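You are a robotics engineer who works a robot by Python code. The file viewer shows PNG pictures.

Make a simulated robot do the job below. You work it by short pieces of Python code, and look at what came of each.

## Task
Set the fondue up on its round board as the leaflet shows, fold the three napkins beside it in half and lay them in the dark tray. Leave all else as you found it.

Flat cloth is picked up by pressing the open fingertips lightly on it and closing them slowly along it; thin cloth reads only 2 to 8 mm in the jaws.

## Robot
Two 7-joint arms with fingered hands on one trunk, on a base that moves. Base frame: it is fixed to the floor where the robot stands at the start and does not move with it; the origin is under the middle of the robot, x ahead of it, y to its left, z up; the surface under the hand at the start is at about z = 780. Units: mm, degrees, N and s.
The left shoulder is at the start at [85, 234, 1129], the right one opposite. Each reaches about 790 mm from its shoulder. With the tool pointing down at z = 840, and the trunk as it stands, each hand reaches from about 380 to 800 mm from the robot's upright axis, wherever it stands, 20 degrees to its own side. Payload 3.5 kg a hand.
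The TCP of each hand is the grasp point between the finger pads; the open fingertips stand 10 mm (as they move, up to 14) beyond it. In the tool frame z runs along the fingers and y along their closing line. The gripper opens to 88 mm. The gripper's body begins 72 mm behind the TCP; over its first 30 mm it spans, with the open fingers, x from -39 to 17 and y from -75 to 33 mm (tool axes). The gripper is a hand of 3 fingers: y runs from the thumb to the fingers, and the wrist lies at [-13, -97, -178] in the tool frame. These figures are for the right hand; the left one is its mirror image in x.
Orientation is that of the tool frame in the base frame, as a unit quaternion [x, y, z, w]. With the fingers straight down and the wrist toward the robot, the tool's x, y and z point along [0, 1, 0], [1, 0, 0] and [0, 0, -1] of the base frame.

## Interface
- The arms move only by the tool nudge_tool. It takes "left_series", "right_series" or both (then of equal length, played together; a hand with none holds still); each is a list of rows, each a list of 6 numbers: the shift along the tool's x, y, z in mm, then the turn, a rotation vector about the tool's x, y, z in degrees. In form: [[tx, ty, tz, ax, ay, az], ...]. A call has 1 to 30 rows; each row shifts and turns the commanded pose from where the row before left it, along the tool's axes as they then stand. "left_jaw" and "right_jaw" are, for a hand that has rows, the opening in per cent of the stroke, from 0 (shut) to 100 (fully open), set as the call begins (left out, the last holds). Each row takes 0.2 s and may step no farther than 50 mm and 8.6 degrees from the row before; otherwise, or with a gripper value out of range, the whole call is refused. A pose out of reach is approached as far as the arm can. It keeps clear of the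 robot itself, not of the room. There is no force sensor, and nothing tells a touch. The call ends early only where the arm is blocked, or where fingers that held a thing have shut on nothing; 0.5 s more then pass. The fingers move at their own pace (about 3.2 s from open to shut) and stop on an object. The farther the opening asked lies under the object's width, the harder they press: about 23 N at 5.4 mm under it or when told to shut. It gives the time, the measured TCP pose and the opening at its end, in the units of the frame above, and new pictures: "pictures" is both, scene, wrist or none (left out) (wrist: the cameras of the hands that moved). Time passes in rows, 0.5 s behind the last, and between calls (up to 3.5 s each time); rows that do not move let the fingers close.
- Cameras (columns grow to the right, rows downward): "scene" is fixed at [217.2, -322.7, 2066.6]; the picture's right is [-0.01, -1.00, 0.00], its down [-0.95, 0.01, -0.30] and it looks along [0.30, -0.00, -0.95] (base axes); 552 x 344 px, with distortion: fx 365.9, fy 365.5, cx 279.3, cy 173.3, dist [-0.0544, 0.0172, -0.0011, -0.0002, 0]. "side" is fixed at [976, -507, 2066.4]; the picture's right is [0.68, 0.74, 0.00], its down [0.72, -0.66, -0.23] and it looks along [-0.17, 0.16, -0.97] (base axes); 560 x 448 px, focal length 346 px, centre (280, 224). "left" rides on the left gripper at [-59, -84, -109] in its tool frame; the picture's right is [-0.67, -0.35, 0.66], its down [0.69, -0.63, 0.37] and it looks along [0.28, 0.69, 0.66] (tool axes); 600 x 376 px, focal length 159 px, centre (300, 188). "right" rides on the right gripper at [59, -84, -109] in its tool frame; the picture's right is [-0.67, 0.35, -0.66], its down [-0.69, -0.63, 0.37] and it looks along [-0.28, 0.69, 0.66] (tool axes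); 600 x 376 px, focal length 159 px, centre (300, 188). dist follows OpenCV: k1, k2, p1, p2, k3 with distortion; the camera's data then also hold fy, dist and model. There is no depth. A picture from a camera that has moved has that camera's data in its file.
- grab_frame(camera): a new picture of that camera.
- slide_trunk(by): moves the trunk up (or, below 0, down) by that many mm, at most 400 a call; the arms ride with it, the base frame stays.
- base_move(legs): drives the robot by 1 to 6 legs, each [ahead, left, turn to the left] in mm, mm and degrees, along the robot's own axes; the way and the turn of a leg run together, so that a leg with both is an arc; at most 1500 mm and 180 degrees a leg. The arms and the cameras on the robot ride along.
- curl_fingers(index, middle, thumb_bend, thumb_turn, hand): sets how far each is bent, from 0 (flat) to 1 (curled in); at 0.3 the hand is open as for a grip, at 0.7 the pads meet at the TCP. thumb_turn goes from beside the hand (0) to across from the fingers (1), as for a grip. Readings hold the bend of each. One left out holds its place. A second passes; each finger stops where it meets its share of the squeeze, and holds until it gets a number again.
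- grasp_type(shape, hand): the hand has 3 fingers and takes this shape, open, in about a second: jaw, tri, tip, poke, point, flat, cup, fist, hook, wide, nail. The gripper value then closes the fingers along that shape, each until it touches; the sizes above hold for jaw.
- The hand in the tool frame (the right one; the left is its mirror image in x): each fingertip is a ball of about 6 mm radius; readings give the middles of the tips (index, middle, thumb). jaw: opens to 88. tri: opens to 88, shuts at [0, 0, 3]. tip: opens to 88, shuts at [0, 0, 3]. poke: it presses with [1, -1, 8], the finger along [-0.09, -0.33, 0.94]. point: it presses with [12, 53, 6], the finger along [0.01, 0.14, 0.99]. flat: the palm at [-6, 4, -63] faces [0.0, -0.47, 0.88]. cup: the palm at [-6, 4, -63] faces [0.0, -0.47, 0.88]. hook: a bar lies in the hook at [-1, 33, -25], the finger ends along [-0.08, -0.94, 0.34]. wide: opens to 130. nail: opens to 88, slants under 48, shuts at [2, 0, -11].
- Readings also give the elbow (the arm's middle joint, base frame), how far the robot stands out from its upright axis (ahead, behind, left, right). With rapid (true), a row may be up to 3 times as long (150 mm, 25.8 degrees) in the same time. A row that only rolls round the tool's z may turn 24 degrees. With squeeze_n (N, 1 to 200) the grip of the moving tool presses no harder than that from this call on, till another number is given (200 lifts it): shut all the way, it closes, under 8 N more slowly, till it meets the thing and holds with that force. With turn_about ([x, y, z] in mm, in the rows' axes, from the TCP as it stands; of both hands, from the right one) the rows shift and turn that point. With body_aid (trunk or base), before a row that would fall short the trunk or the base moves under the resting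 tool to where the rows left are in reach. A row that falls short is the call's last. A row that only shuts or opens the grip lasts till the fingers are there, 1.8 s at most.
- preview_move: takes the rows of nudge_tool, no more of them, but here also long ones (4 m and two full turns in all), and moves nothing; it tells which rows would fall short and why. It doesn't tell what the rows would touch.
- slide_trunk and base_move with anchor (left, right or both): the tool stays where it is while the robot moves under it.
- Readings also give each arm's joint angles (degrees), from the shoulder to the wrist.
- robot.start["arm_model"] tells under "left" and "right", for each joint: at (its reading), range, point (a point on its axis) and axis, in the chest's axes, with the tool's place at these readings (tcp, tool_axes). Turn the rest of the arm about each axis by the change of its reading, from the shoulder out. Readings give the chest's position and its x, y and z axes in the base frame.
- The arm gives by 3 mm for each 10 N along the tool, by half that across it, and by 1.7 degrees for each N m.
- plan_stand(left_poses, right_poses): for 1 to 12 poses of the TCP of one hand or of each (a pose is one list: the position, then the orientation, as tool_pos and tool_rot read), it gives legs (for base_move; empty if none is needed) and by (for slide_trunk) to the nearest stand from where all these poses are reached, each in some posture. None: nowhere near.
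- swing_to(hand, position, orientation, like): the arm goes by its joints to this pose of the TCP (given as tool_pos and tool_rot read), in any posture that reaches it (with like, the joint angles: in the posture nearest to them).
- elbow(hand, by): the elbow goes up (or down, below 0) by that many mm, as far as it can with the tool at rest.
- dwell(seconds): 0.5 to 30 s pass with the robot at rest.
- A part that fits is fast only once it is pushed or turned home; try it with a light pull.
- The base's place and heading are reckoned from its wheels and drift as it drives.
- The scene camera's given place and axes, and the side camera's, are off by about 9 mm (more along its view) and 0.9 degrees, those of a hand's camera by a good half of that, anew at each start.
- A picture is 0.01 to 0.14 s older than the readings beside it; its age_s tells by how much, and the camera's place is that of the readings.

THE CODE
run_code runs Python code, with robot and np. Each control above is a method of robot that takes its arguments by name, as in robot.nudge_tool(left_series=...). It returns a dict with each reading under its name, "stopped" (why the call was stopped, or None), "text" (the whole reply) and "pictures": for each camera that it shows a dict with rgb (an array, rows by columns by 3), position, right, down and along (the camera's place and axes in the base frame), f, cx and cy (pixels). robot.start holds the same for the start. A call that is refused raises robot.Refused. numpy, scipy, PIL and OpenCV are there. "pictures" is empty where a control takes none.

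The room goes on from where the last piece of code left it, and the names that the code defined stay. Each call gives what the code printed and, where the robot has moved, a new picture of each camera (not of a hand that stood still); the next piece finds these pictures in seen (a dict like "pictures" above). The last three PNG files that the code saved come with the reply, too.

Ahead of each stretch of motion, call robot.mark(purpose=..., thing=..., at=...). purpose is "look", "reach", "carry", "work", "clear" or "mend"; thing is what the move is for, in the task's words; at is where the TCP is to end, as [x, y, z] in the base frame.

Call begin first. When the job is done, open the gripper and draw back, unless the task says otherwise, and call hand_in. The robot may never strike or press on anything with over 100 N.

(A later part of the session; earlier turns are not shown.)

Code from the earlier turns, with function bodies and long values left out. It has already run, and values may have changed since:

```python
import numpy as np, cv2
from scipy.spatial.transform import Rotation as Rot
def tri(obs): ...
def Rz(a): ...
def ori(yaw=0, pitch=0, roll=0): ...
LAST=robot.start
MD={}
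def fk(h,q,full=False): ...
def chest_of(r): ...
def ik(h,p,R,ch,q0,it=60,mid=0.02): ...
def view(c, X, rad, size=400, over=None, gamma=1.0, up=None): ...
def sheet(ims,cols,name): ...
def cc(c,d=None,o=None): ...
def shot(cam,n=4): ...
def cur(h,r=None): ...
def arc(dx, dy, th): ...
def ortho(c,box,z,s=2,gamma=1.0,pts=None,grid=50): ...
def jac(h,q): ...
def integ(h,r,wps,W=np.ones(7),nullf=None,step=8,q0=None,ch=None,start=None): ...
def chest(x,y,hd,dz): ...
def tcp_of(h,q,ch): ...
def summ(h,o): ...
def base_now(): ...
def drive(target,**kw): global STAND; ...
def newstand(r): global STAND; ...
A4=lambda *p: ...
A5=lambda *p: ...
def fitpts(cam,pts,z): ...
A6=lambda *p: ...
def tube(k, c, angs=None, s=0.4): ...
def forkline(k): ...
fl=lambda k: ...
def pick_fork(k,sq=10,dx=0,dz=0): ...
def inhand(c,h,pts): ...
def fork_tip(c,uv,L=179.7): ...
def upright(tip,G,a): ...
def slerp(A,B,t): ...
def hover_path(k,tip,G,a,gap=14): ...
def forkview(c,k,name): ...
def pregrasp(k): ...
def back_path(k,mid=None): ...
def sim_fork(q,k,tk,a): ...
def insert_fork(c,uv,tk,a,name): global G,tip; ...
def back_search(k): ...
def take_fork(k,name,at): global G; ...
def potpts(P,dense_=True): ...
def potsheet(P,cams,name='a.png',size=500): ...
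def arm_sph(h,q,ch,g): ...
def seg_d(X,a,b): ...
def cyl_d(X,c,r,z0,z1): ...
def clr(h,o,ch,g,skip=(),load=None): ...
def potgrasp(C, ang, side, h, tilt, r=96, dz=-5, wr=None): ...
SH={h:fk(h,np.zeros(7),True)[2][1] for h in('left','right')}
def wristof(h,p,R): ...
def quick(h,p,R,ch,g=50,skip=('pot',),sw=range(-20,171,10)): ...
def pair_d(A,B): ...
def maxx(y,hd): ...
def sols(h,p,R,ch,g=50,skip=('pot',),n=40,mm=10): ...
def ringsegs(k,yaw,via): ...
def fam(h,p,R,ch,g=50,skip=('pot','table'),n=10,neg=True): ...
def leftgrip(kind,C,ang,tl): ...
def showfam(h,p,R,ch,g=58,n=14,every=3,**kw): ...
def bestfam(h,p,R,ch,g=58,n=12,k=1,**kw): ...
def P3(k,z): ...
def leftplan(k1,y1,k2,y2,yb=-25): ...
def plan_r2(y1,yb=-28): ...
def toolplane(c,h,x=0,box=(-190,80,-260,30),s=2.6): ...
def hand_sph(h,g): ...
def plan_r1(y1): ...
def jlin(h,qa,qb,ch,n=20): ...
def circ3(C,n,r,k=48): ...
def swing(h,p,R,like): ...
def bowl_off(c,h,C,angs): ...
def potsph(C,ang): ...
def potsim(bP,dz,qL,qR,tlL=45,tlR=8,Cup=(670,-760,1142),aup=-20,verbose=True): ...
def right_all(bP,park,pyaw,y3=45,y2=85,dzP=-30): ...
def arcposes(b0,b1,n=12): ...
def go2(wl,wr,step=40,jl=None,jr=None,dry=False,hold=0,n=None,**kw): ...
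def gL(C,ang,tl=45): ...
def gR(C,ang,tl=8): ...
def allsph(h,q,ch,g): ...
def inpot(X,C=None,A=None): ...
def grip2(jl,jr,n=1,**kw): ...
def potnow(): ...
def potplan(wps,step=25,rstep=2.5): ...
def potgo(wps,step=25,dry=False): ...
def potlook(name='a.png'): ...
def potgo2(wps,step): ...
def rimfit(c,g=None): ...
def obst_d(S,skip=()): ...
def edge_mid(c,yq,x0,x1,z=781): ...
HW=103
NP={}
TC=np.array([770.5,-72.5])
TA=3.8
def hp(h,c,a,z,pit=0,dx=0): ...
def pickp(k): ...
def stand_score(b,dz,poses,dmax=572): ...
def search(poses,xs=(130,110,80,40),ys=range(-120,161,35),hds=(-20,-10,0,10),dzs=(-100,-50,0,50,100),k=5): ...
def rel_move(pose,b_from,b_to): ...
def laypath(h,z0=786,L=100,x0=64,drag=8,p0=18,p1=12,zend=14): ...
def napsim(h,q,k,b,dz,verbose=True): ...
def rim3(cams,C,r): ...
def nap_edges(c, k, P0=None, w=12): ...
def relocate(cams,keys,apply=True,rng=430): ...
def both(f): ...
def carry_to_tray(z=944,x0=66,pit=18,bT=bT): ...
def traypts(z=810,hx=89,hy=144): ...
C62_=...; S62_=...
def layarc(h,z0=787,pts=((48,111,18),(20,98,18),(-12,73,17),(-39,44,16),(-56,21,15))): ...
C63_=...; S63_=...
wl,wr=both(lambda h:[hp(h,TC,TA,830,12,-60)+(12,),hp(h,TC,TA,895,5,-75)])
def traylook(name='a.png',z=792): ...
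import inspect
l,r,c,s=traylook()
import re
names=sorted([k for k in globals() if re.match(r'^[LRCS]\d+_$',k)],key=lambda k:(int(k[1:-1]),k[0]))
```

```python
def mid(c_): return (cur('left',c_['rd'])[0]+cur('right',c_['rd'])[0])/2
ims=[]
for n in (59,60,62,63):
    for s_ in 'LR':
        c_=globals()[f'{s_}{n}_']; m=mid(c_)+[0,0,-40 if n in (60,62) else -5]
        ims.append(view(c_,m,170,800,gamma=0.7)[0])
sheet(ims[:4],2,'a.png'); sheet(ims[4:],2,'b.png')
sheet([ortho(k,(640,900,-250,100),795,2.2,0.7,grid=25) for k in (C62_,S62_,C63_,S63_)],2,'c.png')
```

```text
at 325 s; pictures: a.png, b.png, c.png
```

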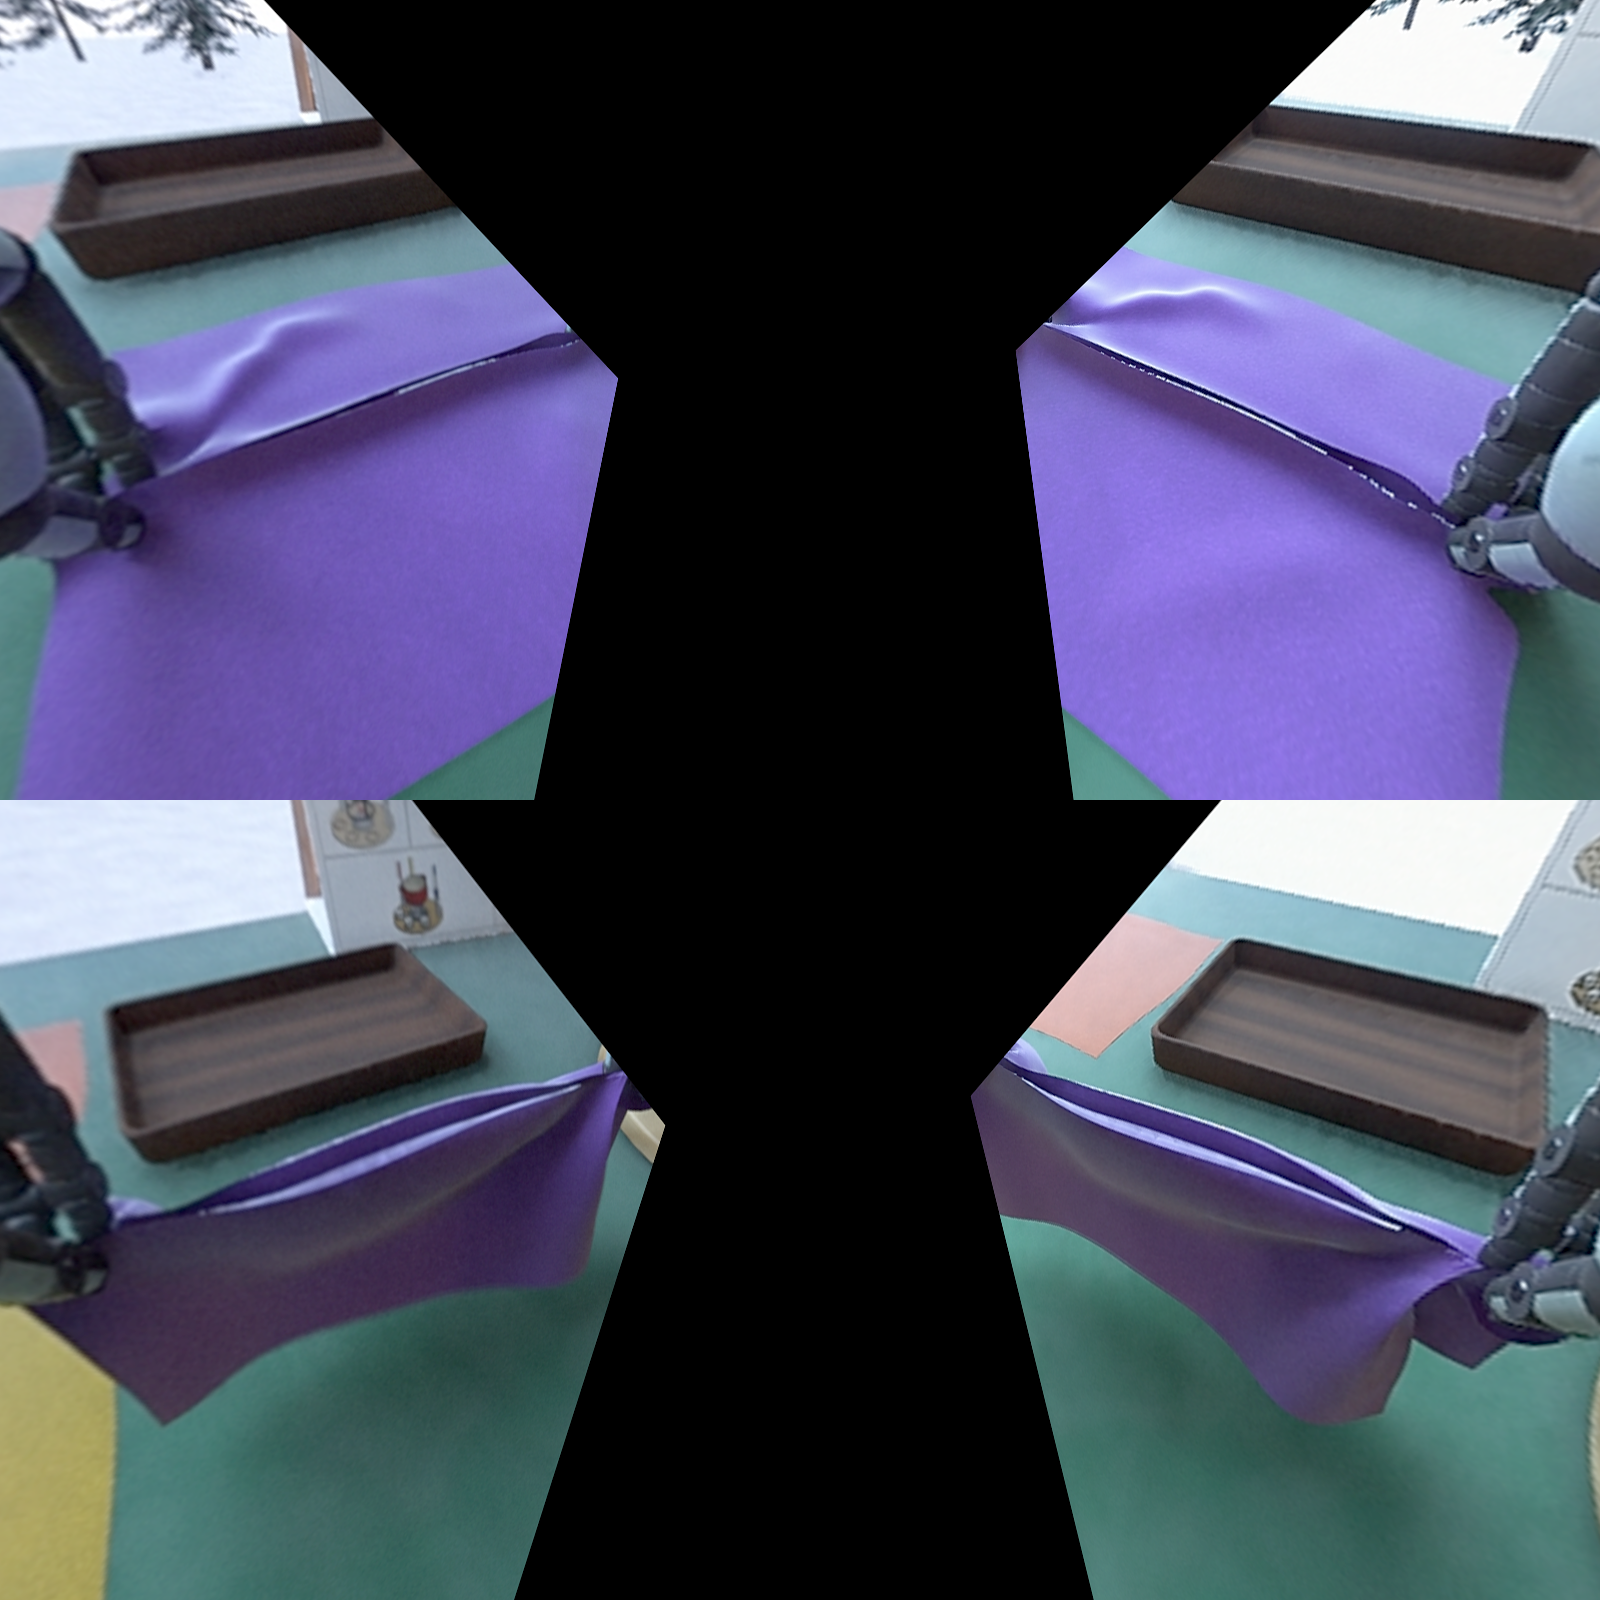

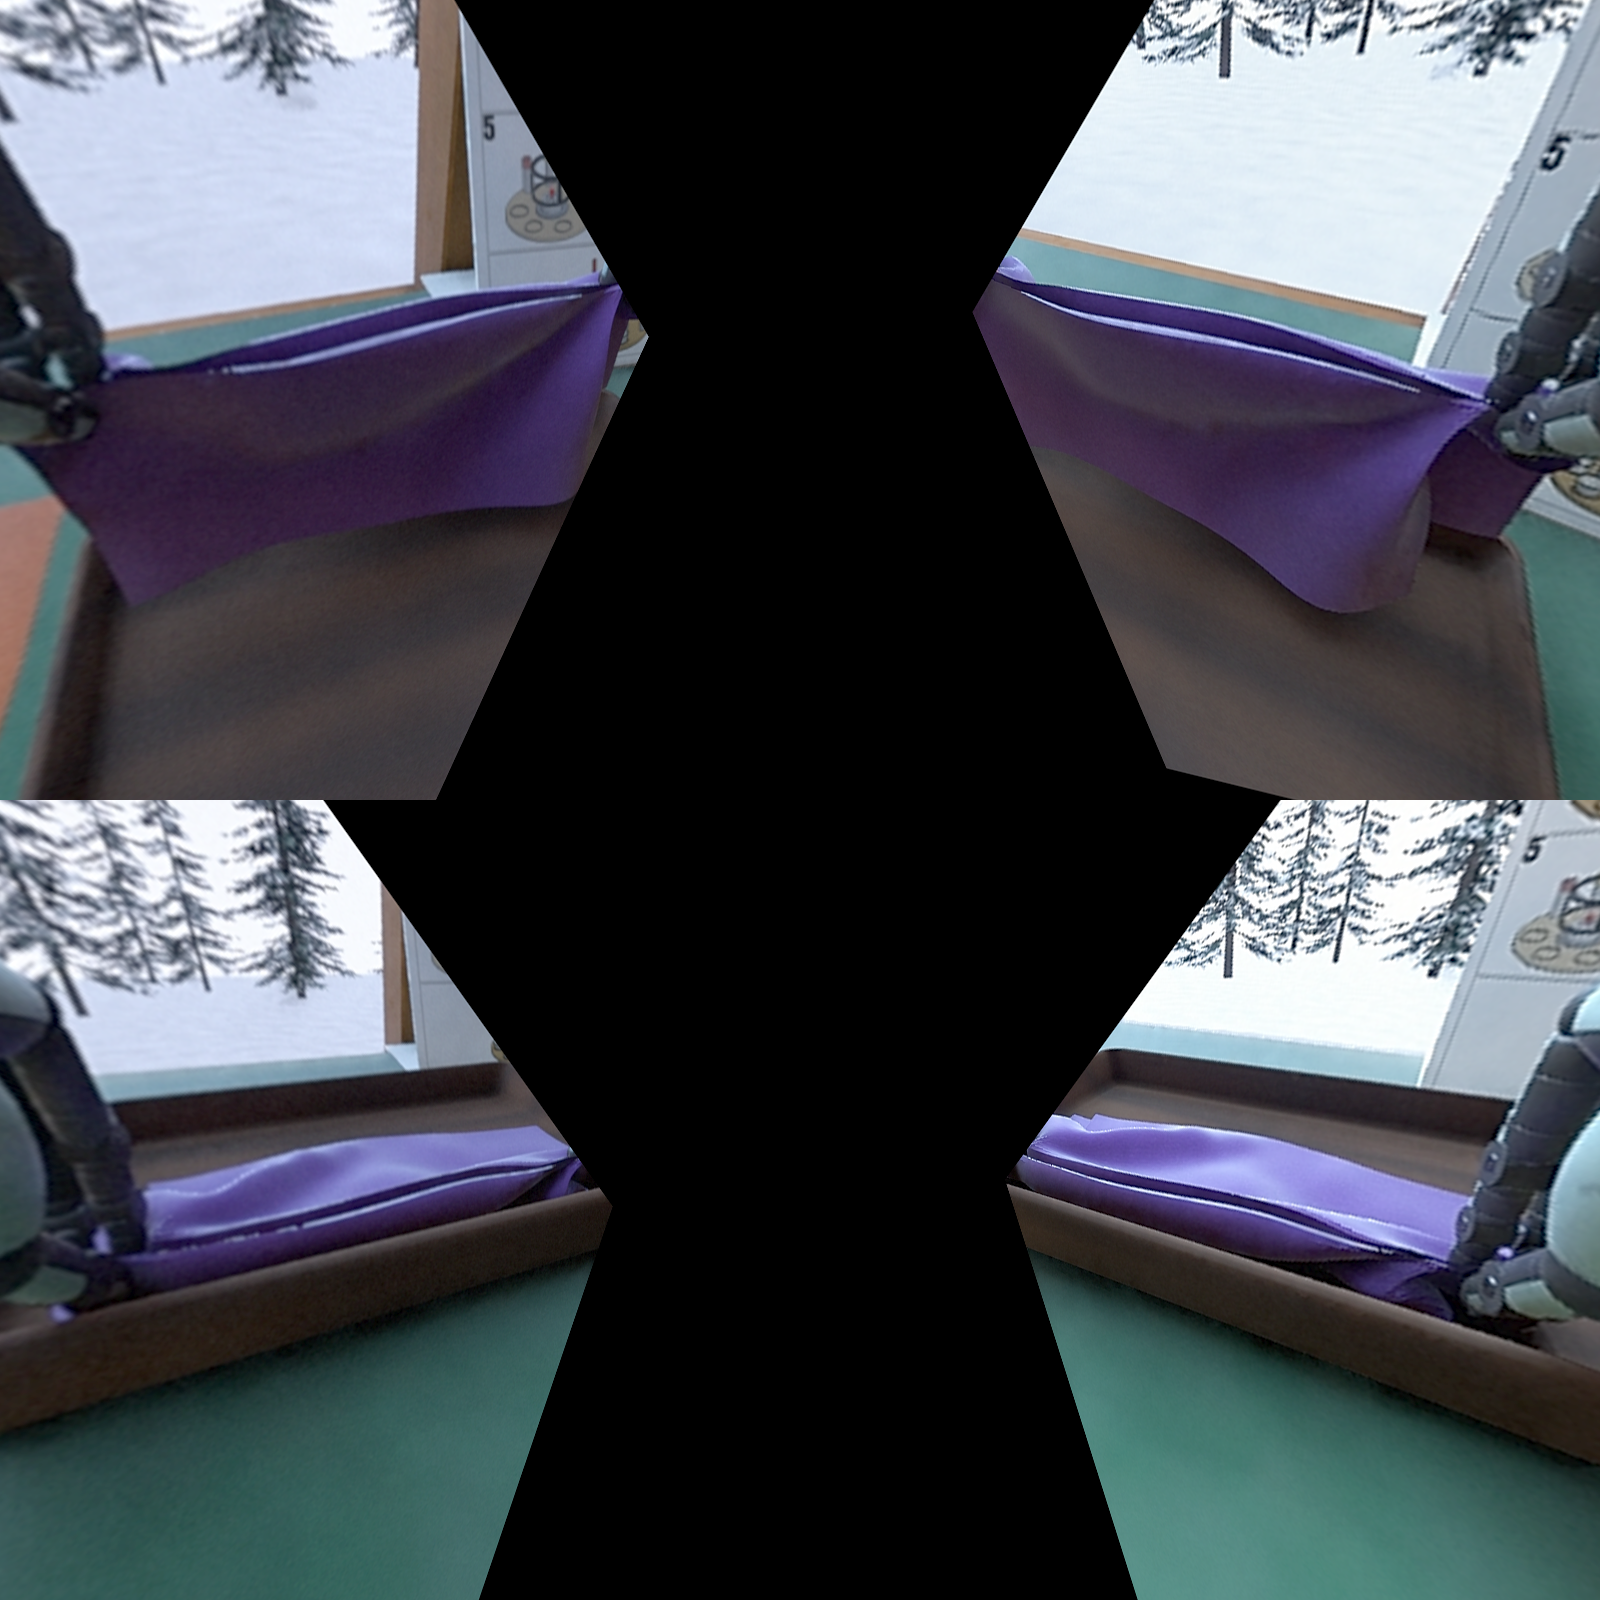

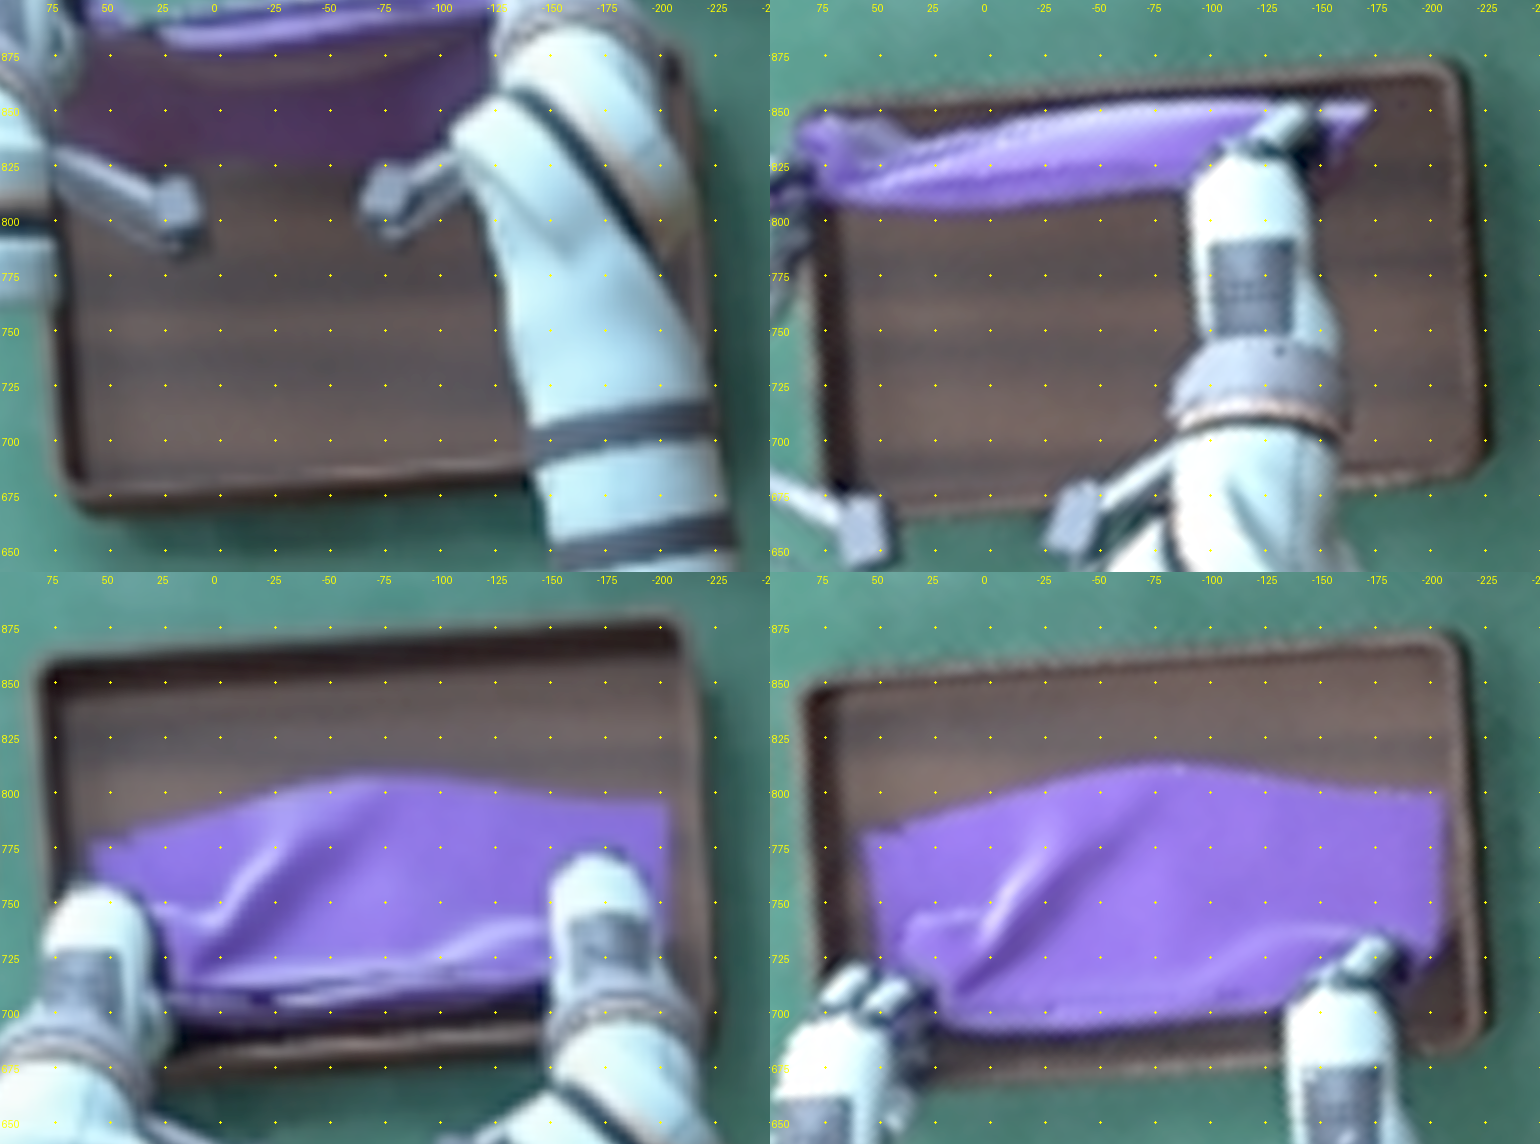

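```python
r_=r
_,vl=view(l,[735,20,795],75,800); _,vr=view(r_,[735,20,795],75,800)
print('A',tri([(vl,np.array([397,219.])),(vr,np.array([1302-800,255.]))]))
print('B',tri([(vl,np.array([314,214.])),(vr,np.array([1233-800,230.]))]))
print('notch',tri([(vl,np.array([390,240.])),(vr,np.array([1287-800,276.]))]))
print('bump',tri([(vl,np.array([378,312.])),(vr,np.array([1185-800,307.]))]))
print('roll',tri([(vl,np.array([185,500.])),(vr,np.array([935-800,406.]))]))
_,vl2=view(l,[715,-150,795],75,800); _,vr2=view(r_,[715,-150,795],75,800)
print('C',tri([(vl2,np.array([337,100.])),(vr2,np.array([1427-800,108.]))]))
print(cc(l)['position'],cc(r_)['position'])
sheet([ortho(k,(670,880,-30,90),788,6,0.6,grid=10) for k in (l,r_)],2,'a.png')
sheet([ortho(k,(680,890,-240,-120),788,6,0.6,grid=10) for k in (l,r_)],2,'b.png')
```

```text
A (array([781.5362707 ,  42.01797753, 790.72461389]), [[-0.1, 0.6], [0.3, -0.5]])
B (array([778.09150388,  60.25982698, 787.76278978]), [[-0.1, 0.6], [0.3, -0.5]])
notch (array([777.5940012 ,  41.92751042, 787.55662839]), [[-0.4, 2.3], [1.1, -2.1]])
bump (array([736.10399026,  24.93403665, 815.44340998]), [[-0.8, 4.4], [2.1, -3.8]])
roll (array([691.26913399,  39.28638299, 808.22712155]), [[-1.1, 4.8], [2.6, -3.9]])
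C (array([ 793.7114267 , -201.60693605,  790.18808694]), [[-0.0, -0.1], [0.0, 0.1]])
[597.13852098 -43.07038046 995.34136959] [ 609.79184896 -129.84376542  998.05644739]
at 325 s; pictures: a.png, b.png
```

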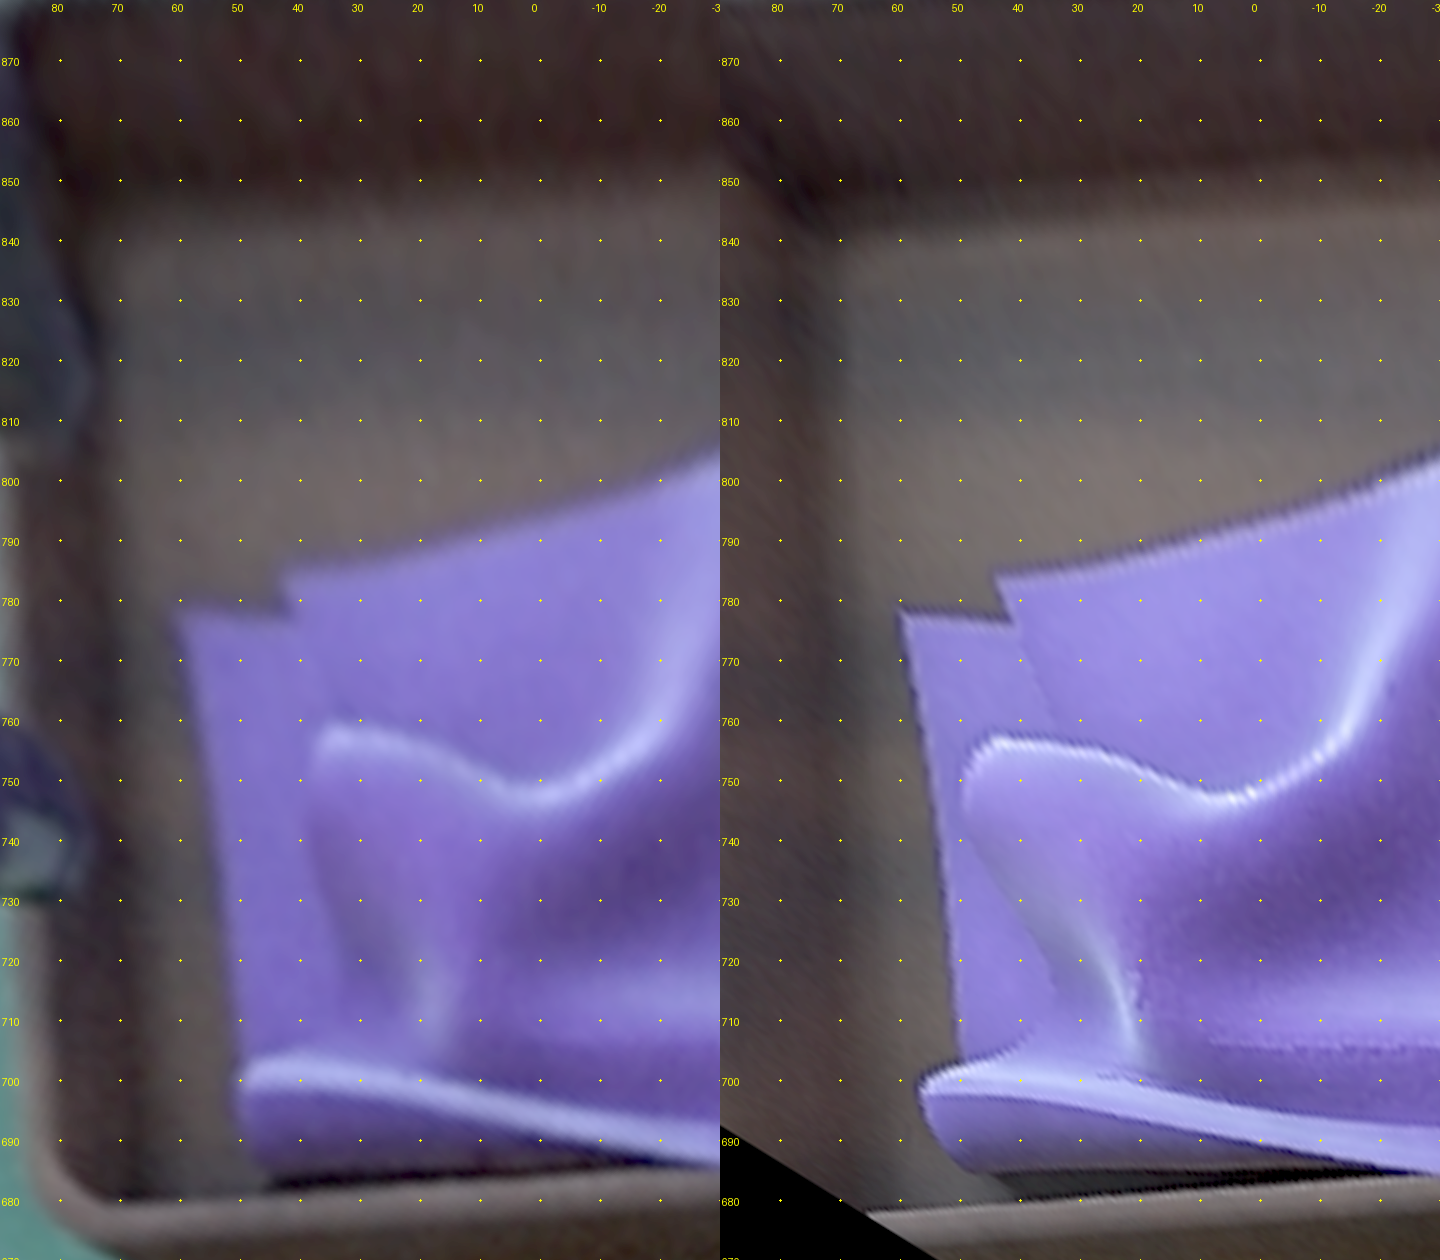

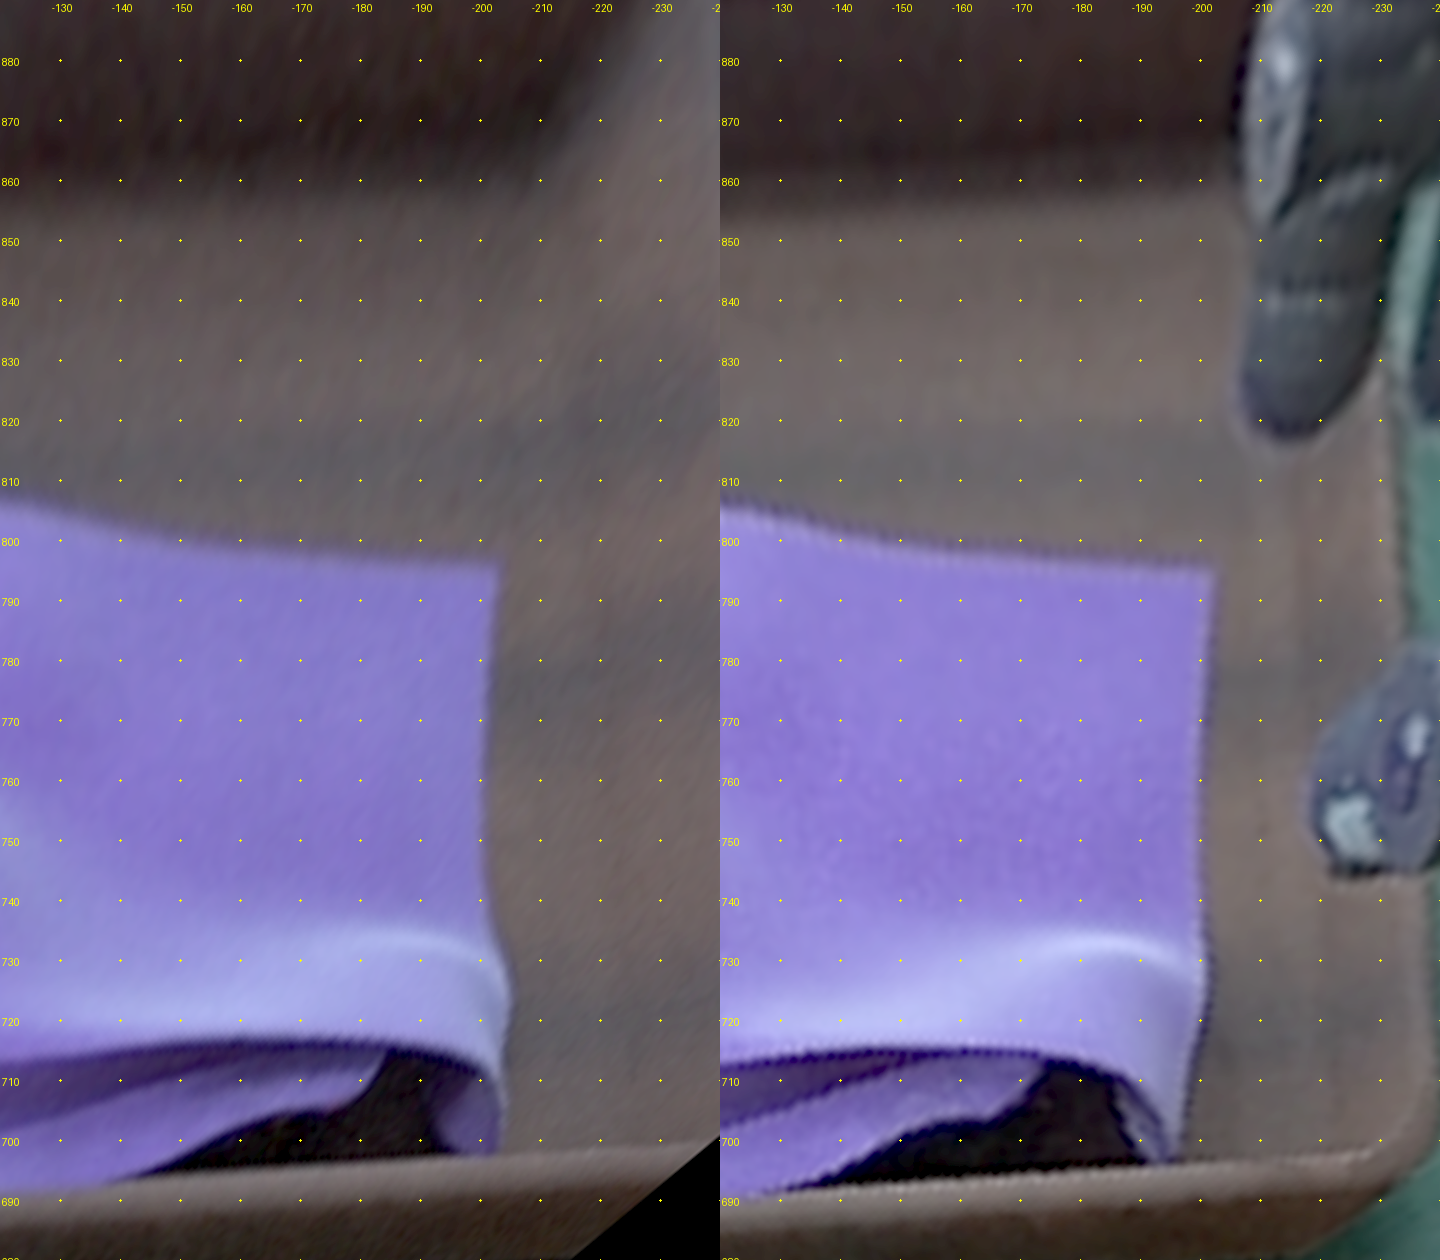

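```python
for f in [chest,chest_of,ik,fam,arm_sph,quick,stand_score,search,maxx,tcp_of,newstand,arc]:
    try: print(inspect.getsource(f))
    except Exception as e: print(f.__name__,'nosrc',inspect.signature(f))
print(LAST['text'])
for dz in (0,-40,-80,-120):
    ch=chest(112.8,95.9,-10.5,dz); print(dz,ch[0].round(),ch[1].round(2).tolist())
print(chest_of(LAST)[0]); print(MD['left']['rng'],MD['right']['rng'])
```

```text
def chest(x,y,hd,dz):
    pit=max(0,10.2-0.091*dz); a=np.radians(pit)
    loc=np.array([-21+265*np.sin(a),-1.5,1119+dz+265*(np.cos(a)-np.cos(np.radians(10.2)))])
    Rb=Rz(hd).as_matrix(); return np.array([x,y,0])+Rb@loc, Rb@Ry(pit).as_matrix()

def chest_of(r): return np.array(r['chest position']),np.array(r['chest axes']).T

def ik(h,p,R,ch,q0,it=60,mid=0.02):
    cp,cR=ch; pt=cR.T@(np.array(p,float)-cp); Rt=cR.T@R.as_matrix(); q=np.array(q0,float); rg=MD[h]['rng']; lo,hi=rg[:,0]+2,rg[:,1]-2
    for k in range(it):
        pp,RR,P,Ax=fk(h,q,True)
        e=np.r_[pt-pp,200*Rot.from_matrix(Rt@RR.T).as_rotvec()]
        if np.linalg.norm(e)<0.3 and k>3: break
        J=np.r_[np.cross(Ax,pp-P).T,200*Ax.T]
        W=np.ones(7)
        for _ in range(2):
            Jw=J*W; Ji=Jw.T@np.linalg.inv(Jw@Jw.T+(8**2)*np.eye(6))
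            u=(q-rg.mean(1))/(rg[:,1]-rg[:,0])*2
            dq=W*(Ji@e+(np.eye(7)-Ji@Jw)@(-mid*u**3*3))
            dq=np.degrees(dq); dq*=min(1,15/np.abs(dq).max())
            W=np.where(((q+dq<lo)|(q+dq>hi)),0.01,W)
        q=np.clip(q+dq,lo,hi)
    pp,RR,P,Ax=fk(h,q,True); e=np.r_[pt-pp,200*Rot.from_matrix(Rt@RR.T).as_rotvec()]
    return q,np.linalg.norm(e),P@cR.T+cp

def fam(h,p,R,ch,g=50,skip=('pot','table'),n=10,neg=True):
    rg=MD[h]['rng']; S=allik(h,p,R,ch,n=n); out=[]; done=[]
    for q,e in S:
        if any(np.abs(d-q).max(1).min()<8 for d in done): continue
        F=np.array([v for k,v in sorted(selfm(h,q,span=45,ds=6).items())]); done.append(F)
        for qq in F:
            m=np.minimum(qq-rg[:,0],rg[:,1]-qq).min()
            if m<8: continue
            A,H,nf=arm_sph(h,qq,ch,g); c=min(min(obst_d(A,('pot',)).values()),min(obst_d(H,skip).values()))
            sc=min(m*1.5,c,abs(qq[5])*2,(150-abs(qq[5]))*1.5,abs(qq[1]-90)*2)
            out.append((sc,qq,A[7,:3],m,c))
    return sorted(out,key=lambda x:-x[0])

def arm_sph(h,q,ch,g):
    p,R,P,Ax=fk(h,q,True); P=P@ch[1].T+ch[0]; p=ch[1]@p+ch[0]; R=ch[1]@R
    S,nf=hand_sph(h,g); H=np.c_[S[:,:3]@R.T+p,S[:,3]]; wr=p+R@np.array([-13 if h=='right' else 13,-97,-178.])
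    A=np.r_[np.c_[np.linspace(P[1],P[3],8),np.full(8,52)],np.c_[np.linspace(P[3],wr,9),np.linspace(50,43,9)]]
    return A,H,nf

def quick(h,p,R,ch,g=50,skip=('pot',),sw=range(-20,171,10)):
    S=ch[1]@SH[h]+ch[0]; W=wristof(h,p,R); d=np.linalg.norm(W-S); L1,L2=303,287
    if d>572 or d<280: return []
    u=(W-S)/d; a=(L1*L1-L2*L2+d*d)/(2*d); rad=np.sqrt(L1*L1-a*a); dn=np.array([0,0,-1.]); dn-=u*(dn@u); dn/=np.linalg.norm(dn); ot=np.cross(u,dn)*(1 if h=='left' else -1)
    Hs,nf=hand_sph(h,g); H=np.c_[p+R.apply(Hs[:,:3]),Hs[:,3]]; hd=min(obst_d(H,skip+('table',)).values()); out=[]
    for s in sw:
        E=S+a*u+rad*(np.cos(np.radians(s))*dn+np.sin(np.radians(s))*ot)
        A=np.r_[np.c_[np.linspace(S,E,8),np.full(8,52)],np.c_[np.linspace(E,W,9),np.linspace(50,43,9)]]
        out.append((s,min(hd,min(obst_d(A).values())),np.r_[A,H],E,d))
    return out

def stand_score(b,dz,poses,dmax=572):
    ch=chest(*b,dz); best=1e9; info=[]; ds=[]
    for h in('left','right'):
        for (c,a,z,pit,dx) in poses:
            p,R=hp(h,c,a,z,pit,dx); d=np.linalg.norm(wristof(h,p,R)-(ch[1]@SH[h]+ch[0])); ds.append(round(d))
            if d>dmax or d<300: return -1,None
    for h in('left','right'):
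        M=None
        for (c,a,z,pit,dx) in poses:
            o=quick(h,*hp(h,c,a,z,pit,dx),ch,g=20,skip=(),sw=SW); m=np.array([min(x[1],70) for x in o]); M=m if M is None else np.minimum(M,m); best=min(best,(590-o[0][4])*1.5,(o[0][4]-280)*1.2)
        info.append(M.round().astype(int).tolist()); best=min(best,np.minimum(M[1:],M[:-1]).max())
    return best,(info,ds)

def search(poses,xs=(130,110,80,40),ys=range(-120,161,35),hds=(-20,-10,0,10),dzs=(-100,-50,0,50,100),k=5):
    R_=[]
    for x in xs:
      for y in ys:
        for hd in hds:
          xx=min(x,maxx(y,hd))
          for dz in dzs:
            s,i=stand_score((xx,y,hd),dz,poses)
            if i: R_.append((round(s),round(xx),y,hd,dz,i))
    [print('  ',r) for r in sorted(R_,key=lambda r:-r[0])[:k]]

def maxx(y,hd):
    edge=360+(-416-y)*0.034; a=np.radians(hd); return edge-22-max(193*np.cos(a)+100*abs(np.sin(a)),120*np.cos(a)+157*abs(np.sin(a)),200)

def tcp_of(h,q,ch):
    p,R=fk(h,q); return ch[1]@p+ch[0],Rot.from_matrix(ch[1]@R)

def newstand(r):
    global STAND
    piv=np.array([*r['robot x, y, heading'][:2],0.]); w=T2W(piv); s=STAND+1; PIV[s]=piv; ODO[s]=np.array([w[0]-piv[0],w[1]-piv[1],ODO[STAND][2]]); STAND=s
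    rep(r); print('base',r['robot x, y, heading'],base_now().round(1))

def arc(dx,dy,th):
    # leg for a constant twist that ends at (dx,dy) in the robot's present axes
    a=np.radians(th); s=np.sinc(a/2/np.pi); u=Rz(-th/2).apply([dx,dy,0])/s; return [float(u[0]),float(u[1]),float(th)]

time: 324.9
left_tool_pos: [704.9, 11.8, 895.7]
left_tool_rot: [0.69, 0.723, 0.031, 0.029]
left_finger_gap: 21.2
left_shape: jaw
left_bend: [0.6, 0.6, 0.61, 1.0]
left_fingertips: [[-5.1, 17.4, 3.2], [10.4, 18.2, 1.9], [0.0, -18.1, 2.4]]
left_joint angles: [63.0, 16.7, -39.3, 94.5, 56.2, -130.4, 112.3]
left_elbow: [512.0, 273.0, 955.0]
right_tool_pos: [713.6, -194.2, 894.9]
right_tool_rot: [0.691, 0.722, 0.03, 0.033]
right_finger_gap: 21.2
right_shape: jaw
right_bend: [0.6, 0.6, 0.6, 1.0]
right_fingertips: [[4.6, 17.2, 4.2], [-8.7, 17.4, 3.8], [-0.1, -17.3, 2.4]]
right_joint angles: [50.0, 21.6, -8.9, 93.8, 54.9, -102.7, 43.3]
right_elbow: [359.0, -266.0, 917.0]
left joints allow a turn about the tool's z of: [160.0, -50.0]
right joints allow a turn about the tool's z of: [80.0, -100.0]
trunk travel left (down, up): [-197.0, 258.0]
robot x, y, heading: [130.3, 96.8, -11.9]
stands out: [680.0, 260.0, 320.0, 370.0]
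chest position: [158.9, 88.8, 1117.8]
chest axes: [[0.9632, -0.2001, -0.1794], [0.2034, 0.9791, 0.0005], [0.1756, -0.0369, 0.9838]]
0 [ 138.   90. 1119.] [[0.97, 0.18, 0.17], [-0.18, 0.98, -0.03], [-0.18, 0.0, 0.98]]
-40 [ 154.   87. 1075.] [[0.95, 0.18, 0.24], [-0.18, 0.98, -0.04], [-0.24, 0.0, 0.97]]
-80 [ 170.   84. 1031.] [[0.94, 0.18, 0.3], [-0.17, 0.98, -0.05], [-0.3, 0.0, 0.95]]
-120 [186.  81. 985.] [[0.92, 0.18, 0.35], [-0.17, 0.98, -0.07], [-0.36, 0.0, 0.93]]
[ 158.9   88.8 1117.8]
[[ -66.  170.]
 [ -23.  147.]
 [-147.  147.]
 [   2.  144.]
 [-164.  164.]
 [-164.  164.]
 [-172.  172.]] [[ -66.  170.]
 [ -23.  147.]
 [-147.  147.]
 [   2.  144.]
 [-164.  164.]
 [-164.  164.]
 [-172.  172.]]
at 325 s; pictures: none, as the robot has not moved
```

```python
def tp(dx,dy,z,pit=0,yaw=None):
    v=Rz(TA).apply([dx,dy,0]); return np.array([TC[0]+v[0],TC[1]+v[1],z]),ori(TA if yaw is None else yaw,pit)
def t_of(p): return Rz(-TA).apply([p[0]-TC[0],p[1]-TC[1],0])[:2]
def simseq(h,steps,q=None,start=None,b=None,dz=0,g=20,verbose=True):
    # steps: (name, wps) or (name,'trunk',by) or (name,'base',target)
    q=np.array(LAST[h+'_joint angles'],float) if q is None else q; start=start or cur(h); b=base_now() if b is None else np.array(b,float)
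    for st in steps:
        ch=chest(*b,dz)
        if isinstance(st[1],str) and st[1]=='trunk':
            o=[]; n=8; dp=fk(h,q)[0]-ch[1].T@(start[0]-ch[0]); p0=start[0].copy()
            for i in range(1,n+1):
                ch=chest(*b,dz+st[2]*i/n); pt=p0+[0,0,(st[2]*i/n if len(st)<4 else 0)]; ptl=ch[1].T@(pt-ch[0])+dp; Rt=ch[1].T@start[1].as_matrix()
                for k in range(3):
                    J,P,p_,R_=jac(h,q); e=np.r_[(ptl-p_)/1000,Rot.from_matrix(Rt@R_.T).as_rotvec()]; q=q+np.degrees(J.T@np.linalg.solve(J@J.T+1e-6*np.eye(6),e))
            o=[(q.copy(),ch[1]@fk(h,q,True)[2][3]+ch[0])]; dz+=st[2]; start=(pt,start[1])
        elif isinstance(st[1],str) and st[1]=='base':
            o2=[]; b0=b.copy(); c_={}
            for i in range(1,9):
                bb=b0+(np.array(st[2],float)-b0)*i/8; ch=chest(*bb,dz); o=[(q.copy(),ch[1]@fk(h,q,True)[2][3]+ch[0])]
                for k,v in clr(h,o,ch,g,('table',)).items(): c_[k]=min(c_.get(k,999),v)
            start=rel_move(start,b0,bb); b=bb
            if verbose: print('  ',st[0],'tcp',start[0].round(),c_)
            continue
        else:
            o=integ(h,None,st[1],q0=q,ch=ch,start=start); q=o[-1][0]; start=(np.array(st[1][-1][0],float),st[1][-1][1])
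        d=[np.linalg.norm(wristof(h,*tcp_of(h,x[0],ch))-(ch[1]@SH[h]+ch[0])) for x in o]
        if verbose: print('  ',st[0],summ(h,o),'d %d..%d'%(min(d),max(d)),clr(h,o[::2],ch,g,('table',)))
    return q,start,b,dz
print(t_of([782.5,25]),t_of([790,-188]),t_of([782,42]),t_of([794.5,-202]))
for dz in (-40,-70):
  for h,sg in (('left',1),('right',-1)):
    dy=96.5 if sg>0 else -116.5; fx=18.4 if sg>0 else 11.8
    print(dz,h)
    simseq(h,[('over',[tp(fx-20,dy,810-dz,-5)]),('trunk','trunk',dz),('down',[tp(fx-20,dy,799,-5)]),('drag',[tp(38,dy,799,-5)]),('level',[tp(38,dy,797,2)]),
      ('lift',[tp(20,dy,845,5),tp(-30,dy,910,10),tp(-65,sg*110,1020,20)]),('lay',[tp(-20,sg*110,960,20),tp(58,sg*110,878,15)]),('fold',[tp(-25,sg*110,805,5)]),('up',[tp(-50,sg*110,900,5)])])
```

```text
[18.43532291 96.49035635] [  11.80249314 -116.53841065] [ 19.06307848 113.48611826] [  15.36476514 -130.80586375]
-40 left
   over q [72, 16, -40, 65, 56, -105, 93] elb [507, 260, 996] | elb min z 959 y 260..281 | marg [98, 39, 107, 52, 108, 36, 61] | min|j6| 104 d 466..545 {'fred': 223, 'fyel': 268, 'board': 273, 'pot': 302}
   trunk q [73, 18, -38, 71, 57, -111, 96] elb [520, 265, 939] | elb min z 939 y 265..265 | marg [97, 41, 109, 69, 107, 53, 76] | min|j6| 111 d 530..530 {'fred': 251, 'board': 260, 'fyel': 277, 'pot': 323}
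   down q [72, 17, -39, 71, 56, -109, 96] elb [518, 266, 936] | elb min z 935 y 265..265 | marg [98, 40, 108, 69, 107, 54, 76] | min|j6| 108 d 531..531 {'fred': 250, 'board': 258, 'fyel': 277, 'pot': 323}
   drag q [78, 16, -40, 57, 54, -98, 87] elb [527, 250, 961] | elb min z 940 y 249..263 | marg [92, 39, 107, 55, 108, 57, 78] | min|j6| 98 d 538..563 {'fred': 253, 'board': 260, 'fyel': 278, 'pot': 326}
   level q [75, 18, -43, 64, 47, -97, 91] elb [523, 263, 947] | elb min z 946 y 252..262 | marg [93, 40, 104, 57, 111, 66, 81] | min|j6| 96 d 548..560 {'fred': 261, 'board': 263, 'fyel': 282, 'pot': 334}
   lift q [75, 10, -24, 105, 61, -160, 115] elb [514, 227, 946] | elb min z 940 y 226..273 | marg [95, 33, 105, 39, 103, 4, 57] | min|j6| 98 d 426..543 {'fred': 218, 'fyel': 262, 'board': 263, 'pot': 307}
   lay q [78, 25, -45, 76, 44, -101, 97] elb [537, 290, 971] | elb min z 947 y 235..294 | marg [92, 35, 102, 40, 104, 7, 57] | min|j6| 100 d 428..520 {'fred': 227, 'fyel': 271, 'board': 294, 'pot': 320}
   fold q [67, 22, -44, 87, 50, -113, 106] elb [510, 299, 916] | elb min z 915 y 290..299 | marg [93, 45, 102, 57, 114, 51, 66] | min|j6| 101 d 483..517 {'fred': 248, 'board': 253, 'fyel': 284, 'pot': 322}
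   up q [71, 19, -34, 96, 66, -139, 115] elb [518, 278, 933] | elb min z 917 y 277..298 | marg [99, 42, 103, 48, 98, 25, 57] | min|j6| 115 d 456..480 {'fred': 232, 'board': 253, 'fyel': 276, 'pot': 315}
-40 right
   over q [65, 19, -12, 58, 53, -90, 31] elb [404, -233, 979] | elb min z 922 y -258..-232 | marg [105, 42, 135, 53, 109, 62, 130] | min|j6| 90 d 468..561 {'fred': 19, 'fyel': 69, 'board': 79, 'pot': 89}
   trunk q [66, 20, -10, 65, 55, -96, 35] elb [411, -241, 918] | elb min z 918 y -240..-240 | marg [104, 43, 137, 63, 109, 68, 137] | min|j6| 95 d 544..544 {'fred': 24, 'board': 59, 'fyel': 74, 'pot': 85}
   down q [65, 20, -11, 65, 54, -94, 34] elb [409, -240, 915] | elb min z 914 y -240..-240 | marg [105, 43, 136, 63, 110, 69, 138] | min|j6| 93 d 545..546 {'fred': 25, 'board': 59, 'fyel': 75, 'pot': 86}
   drag q [77, 18, -13, 41, 51, -80, 24] elb [444, -215, 968] | elb min z 921 y -236..-214 | marg [93, 41, 134, 39, 111, 72, 139] | min|j6| 79 d 553..591 {'fred': 26, 'board': 63, 'fyel': 76, 'leaflet': 84}
   level q [70, 19, -13, 52, 48, -76, 26] elb [425, -229, 936] | elb min z 935 y -229..-218 | marg [95, 41, 134, 42, 114, 84, 146] | min|j6| 76 d 571..587 {'fred': 28, 'board': 74, 'leaflet': 77, 'fyel': 78}
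   lift q [65, 27, -1, 105, 65, -115, 52] elb [401, -277, 928] | elb min z 907 y -277..-232 | marg [101, 43, 134, 39, 99, 49, 120] | min|j6| 77 d 424..566 {'fred': 10, 'board': 44, 'fyel': 67, 'pot': 75}
   lay q [69, 21, -11, 64, 45, -74, 28] elb [422, -239, 937] | elb min z 912 y -276..-238 | marg [101, 44, 136, 40, 101, 51, 121] | min|j6| 73 d 427..548 {'fred': 15, 'board': 47, 'fyel': 71, 'pot': 76}
   fold q [55, 21, -11, 81, 49, -89, 36] elb [372, -255, 877] | elb min z 876 y -254..-240 | marg [102, 44, 136, 63, 115, 75, 136] | min|j6| 74 d 500..544 {'fred': 24, 'board': 41, 'fyel': 75, 'pot': 85}
   up q [60, 23, -6, 92, 61, -111, 47] elb [390, -262, 900] | elb min z 878 y -261..-255 | marg [110, 44, 137, 52, 103, 53, 125] | min|j6| 90 d 467..497 {'fred': 17, 'board': 41, 'fyel': 76, 'pot': 82}
-70 left
   over q [74, 16, -38, 66, 59, -110, 94] elb [511, 259, 1006] | elb min z 960 y 258..280 | marg [96, 39, 108, 52, 105, 35, 61] | min|j6| 110 d 467..542 {'fred': 222, 'fyel': 266, 'board': 275, 'pot': 303}
   trunk q [76, 18, -34, 77, 62, -121, 100] elb [534, 263, 907] | elb min z 906 y 262..262 | marg [94, 41, 113, 67, 102, 43, 72] | min|j6| 121 d 516..516 {'fred': 251, 'board': 260, 'fyel': 277, 'pot': 323}
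   down q [75, 18, -35, 77, 61, -119, 100] elb [532, 264, 903] | elb min z 902 y 263..264 | marg [95, 41, 112, 67, 103, 44, 72] | min|j6| 119 d 517..517 {'fred': 250, 'board': 259, 'fyel': 277, 'pot': 323}
   drag q [80, 18, -36, 65, 58, -109, 91] elb [541, 254, 927] | elb min z 907 y 254..262 | marg [90, 41, 111, 63, 104, 47, 74] | min|j6| 108 d 523..549 {'fred': 254, 'board': 260, 'fyel': 278, 'pot': 327}
   level q [77, 20, -39, 71, 51, -106, 94] elb [538, 266, 914] | elb min z 913 y 256..265 | marg [91, 42, 108, 64, 108, 56, 78] | min|j6| 106 d 532..545 {'fred': 261, 'board': 263, 'fyel': 282, 'pot': 334}
   lift q [80, 2, -16, 105, 64, -174, 117] elb [513, 185, 916] | elb min z 910 y 185..268 | marg [90, 25, 109, 39, 99, -10, 54] | min|j6| 108 d 426..528 {'fred': 218, 'fyel': 262, 'board': 264, 'pot': 307}
   lay q [81, 27, -42, 81, 49, -109, 98] elb [553, 290, 945] | elb min z 916 y 197..291 | marg [89, 28, 105, 39, 98, -7, 54] | min|j6| 108 d 427..508 {'fred': 227, 'fyel': 271, 'board': 294, 'pot': 320}
   fold q [70, 23, -41, 92, 56, -123, 109] elb [526, 297, 887] | elb min z 886 y 291..296 | marg [89, 46, 105, 52, 108, 41, 63] | min|j6| 109 d 467..505 {'fred': 248, 'board': 254, 'fyel': 284, 'pot': 322}
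   up q [75, 18, -30, 99, 75, -153, 122] elb [533, 263, 905] | elb min z 888 y 263..295 | marg [95, 41, 107, 45, 89, 11, 50] | min|j6| 124 d 447..465 {'fred': 232, 'board': 253, 'fyel': 276, 'pot': 315}
-70 right
   over q [67, 20, -11, 59, 56, -96, 33] elb [410, -234, 989] | elb min z 925 y -258..-233 | marg [103, 43, 136, 54, 108, 61, 129] | min|j6| 95 d 470..557 {'fred': 15, 'fyel': 67, 'board': 80, 'pot': 89}
   trunk q [69, 21, -8, 72, 59, -105, 40] elb [424, -246, 886] | elb min z 885 y -245..-245 | marg [101, 44, 139, 70, 105, 59, 132] | min|j6| 105 d 530..530 {'fred': 24, 'board': 29, 'fyel': 74, 'pot': 81}
   down q [68, 21, -8, 71, 58, -103, 39] elb [421, -246, 882] | elb min z 881 y -245..-245 | marg [102, 44, 139, 69, 106, 60, 132] | min|j6| 103 d 530..530 {'fred': 24, 'board': 28, 'fyel': 75, 'pot': 81}
   drag q [78, 20, -11, 51, 54, -91, 30] elb [451, -226, 926] | elb min z 887 y -243..-226 | marg [92, 43, 136, 49, 107, 62, 134] | min|j6| 90 d 538..576 {'fred': 25, 'board': 31, 'fyel': 75, 'pot': 82}
   level q [72, 21, -11, 61, 51, -86, 31] elb [434, -238, 899] | elb min z 898 y -238..-228 | marg [94, 43, 136, 52, 111, 74, 141] | min|j6| 85 d 555..572 {'fred': 26, 'board': 38, 'leaflet': 76, 'fyel': 77}
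   lift q [72, 27, 1, 106, 71, -124, 58] elb [427, -276, 913] | elb min z 883 y -275..-240 | marg [98, 44, 136, 38, 93, 40, 114] | min|j6| 87 d 422..551 {'fred': 10, 'board': 18, 'pot': 66, 'fyel': 66}
   lay q [73, 22, -9, 70, 47, -82, 32] elb [436, -244, 906] | elb min z 889 y -274..-243 | marg [97, 45, 138, 39, 95, 42, 116] | min|j6| 82 d 424..535 {'fred': 14, 'board': 21, 'pot': 67, 'fyel': 71}
   fold q [59, 22, -8, 87, 53, -98, 40] elb [388, -258, 846] | elb min z 845 y -258..-245 | marg [98, 45, 138, 57, 111, 66, 132] | min|j6| 83 d 483..531 {'board': 18, 'fred': 22, 'fyel': 74, 'pot': 80}
   up q [65, 24, -3, 96, 66, -121, 52] elb [411, -262, 876] | elb min z 847 y -261..-258 | marg [105, 45, 139, 48, 98, 43, 120] | min|j6| 99 d 458..481 {'board': 16, 'fred': 17, 'fyel': 76, 'pot': 78}
at 325 s; pictures: none, as the robot has not moved
```

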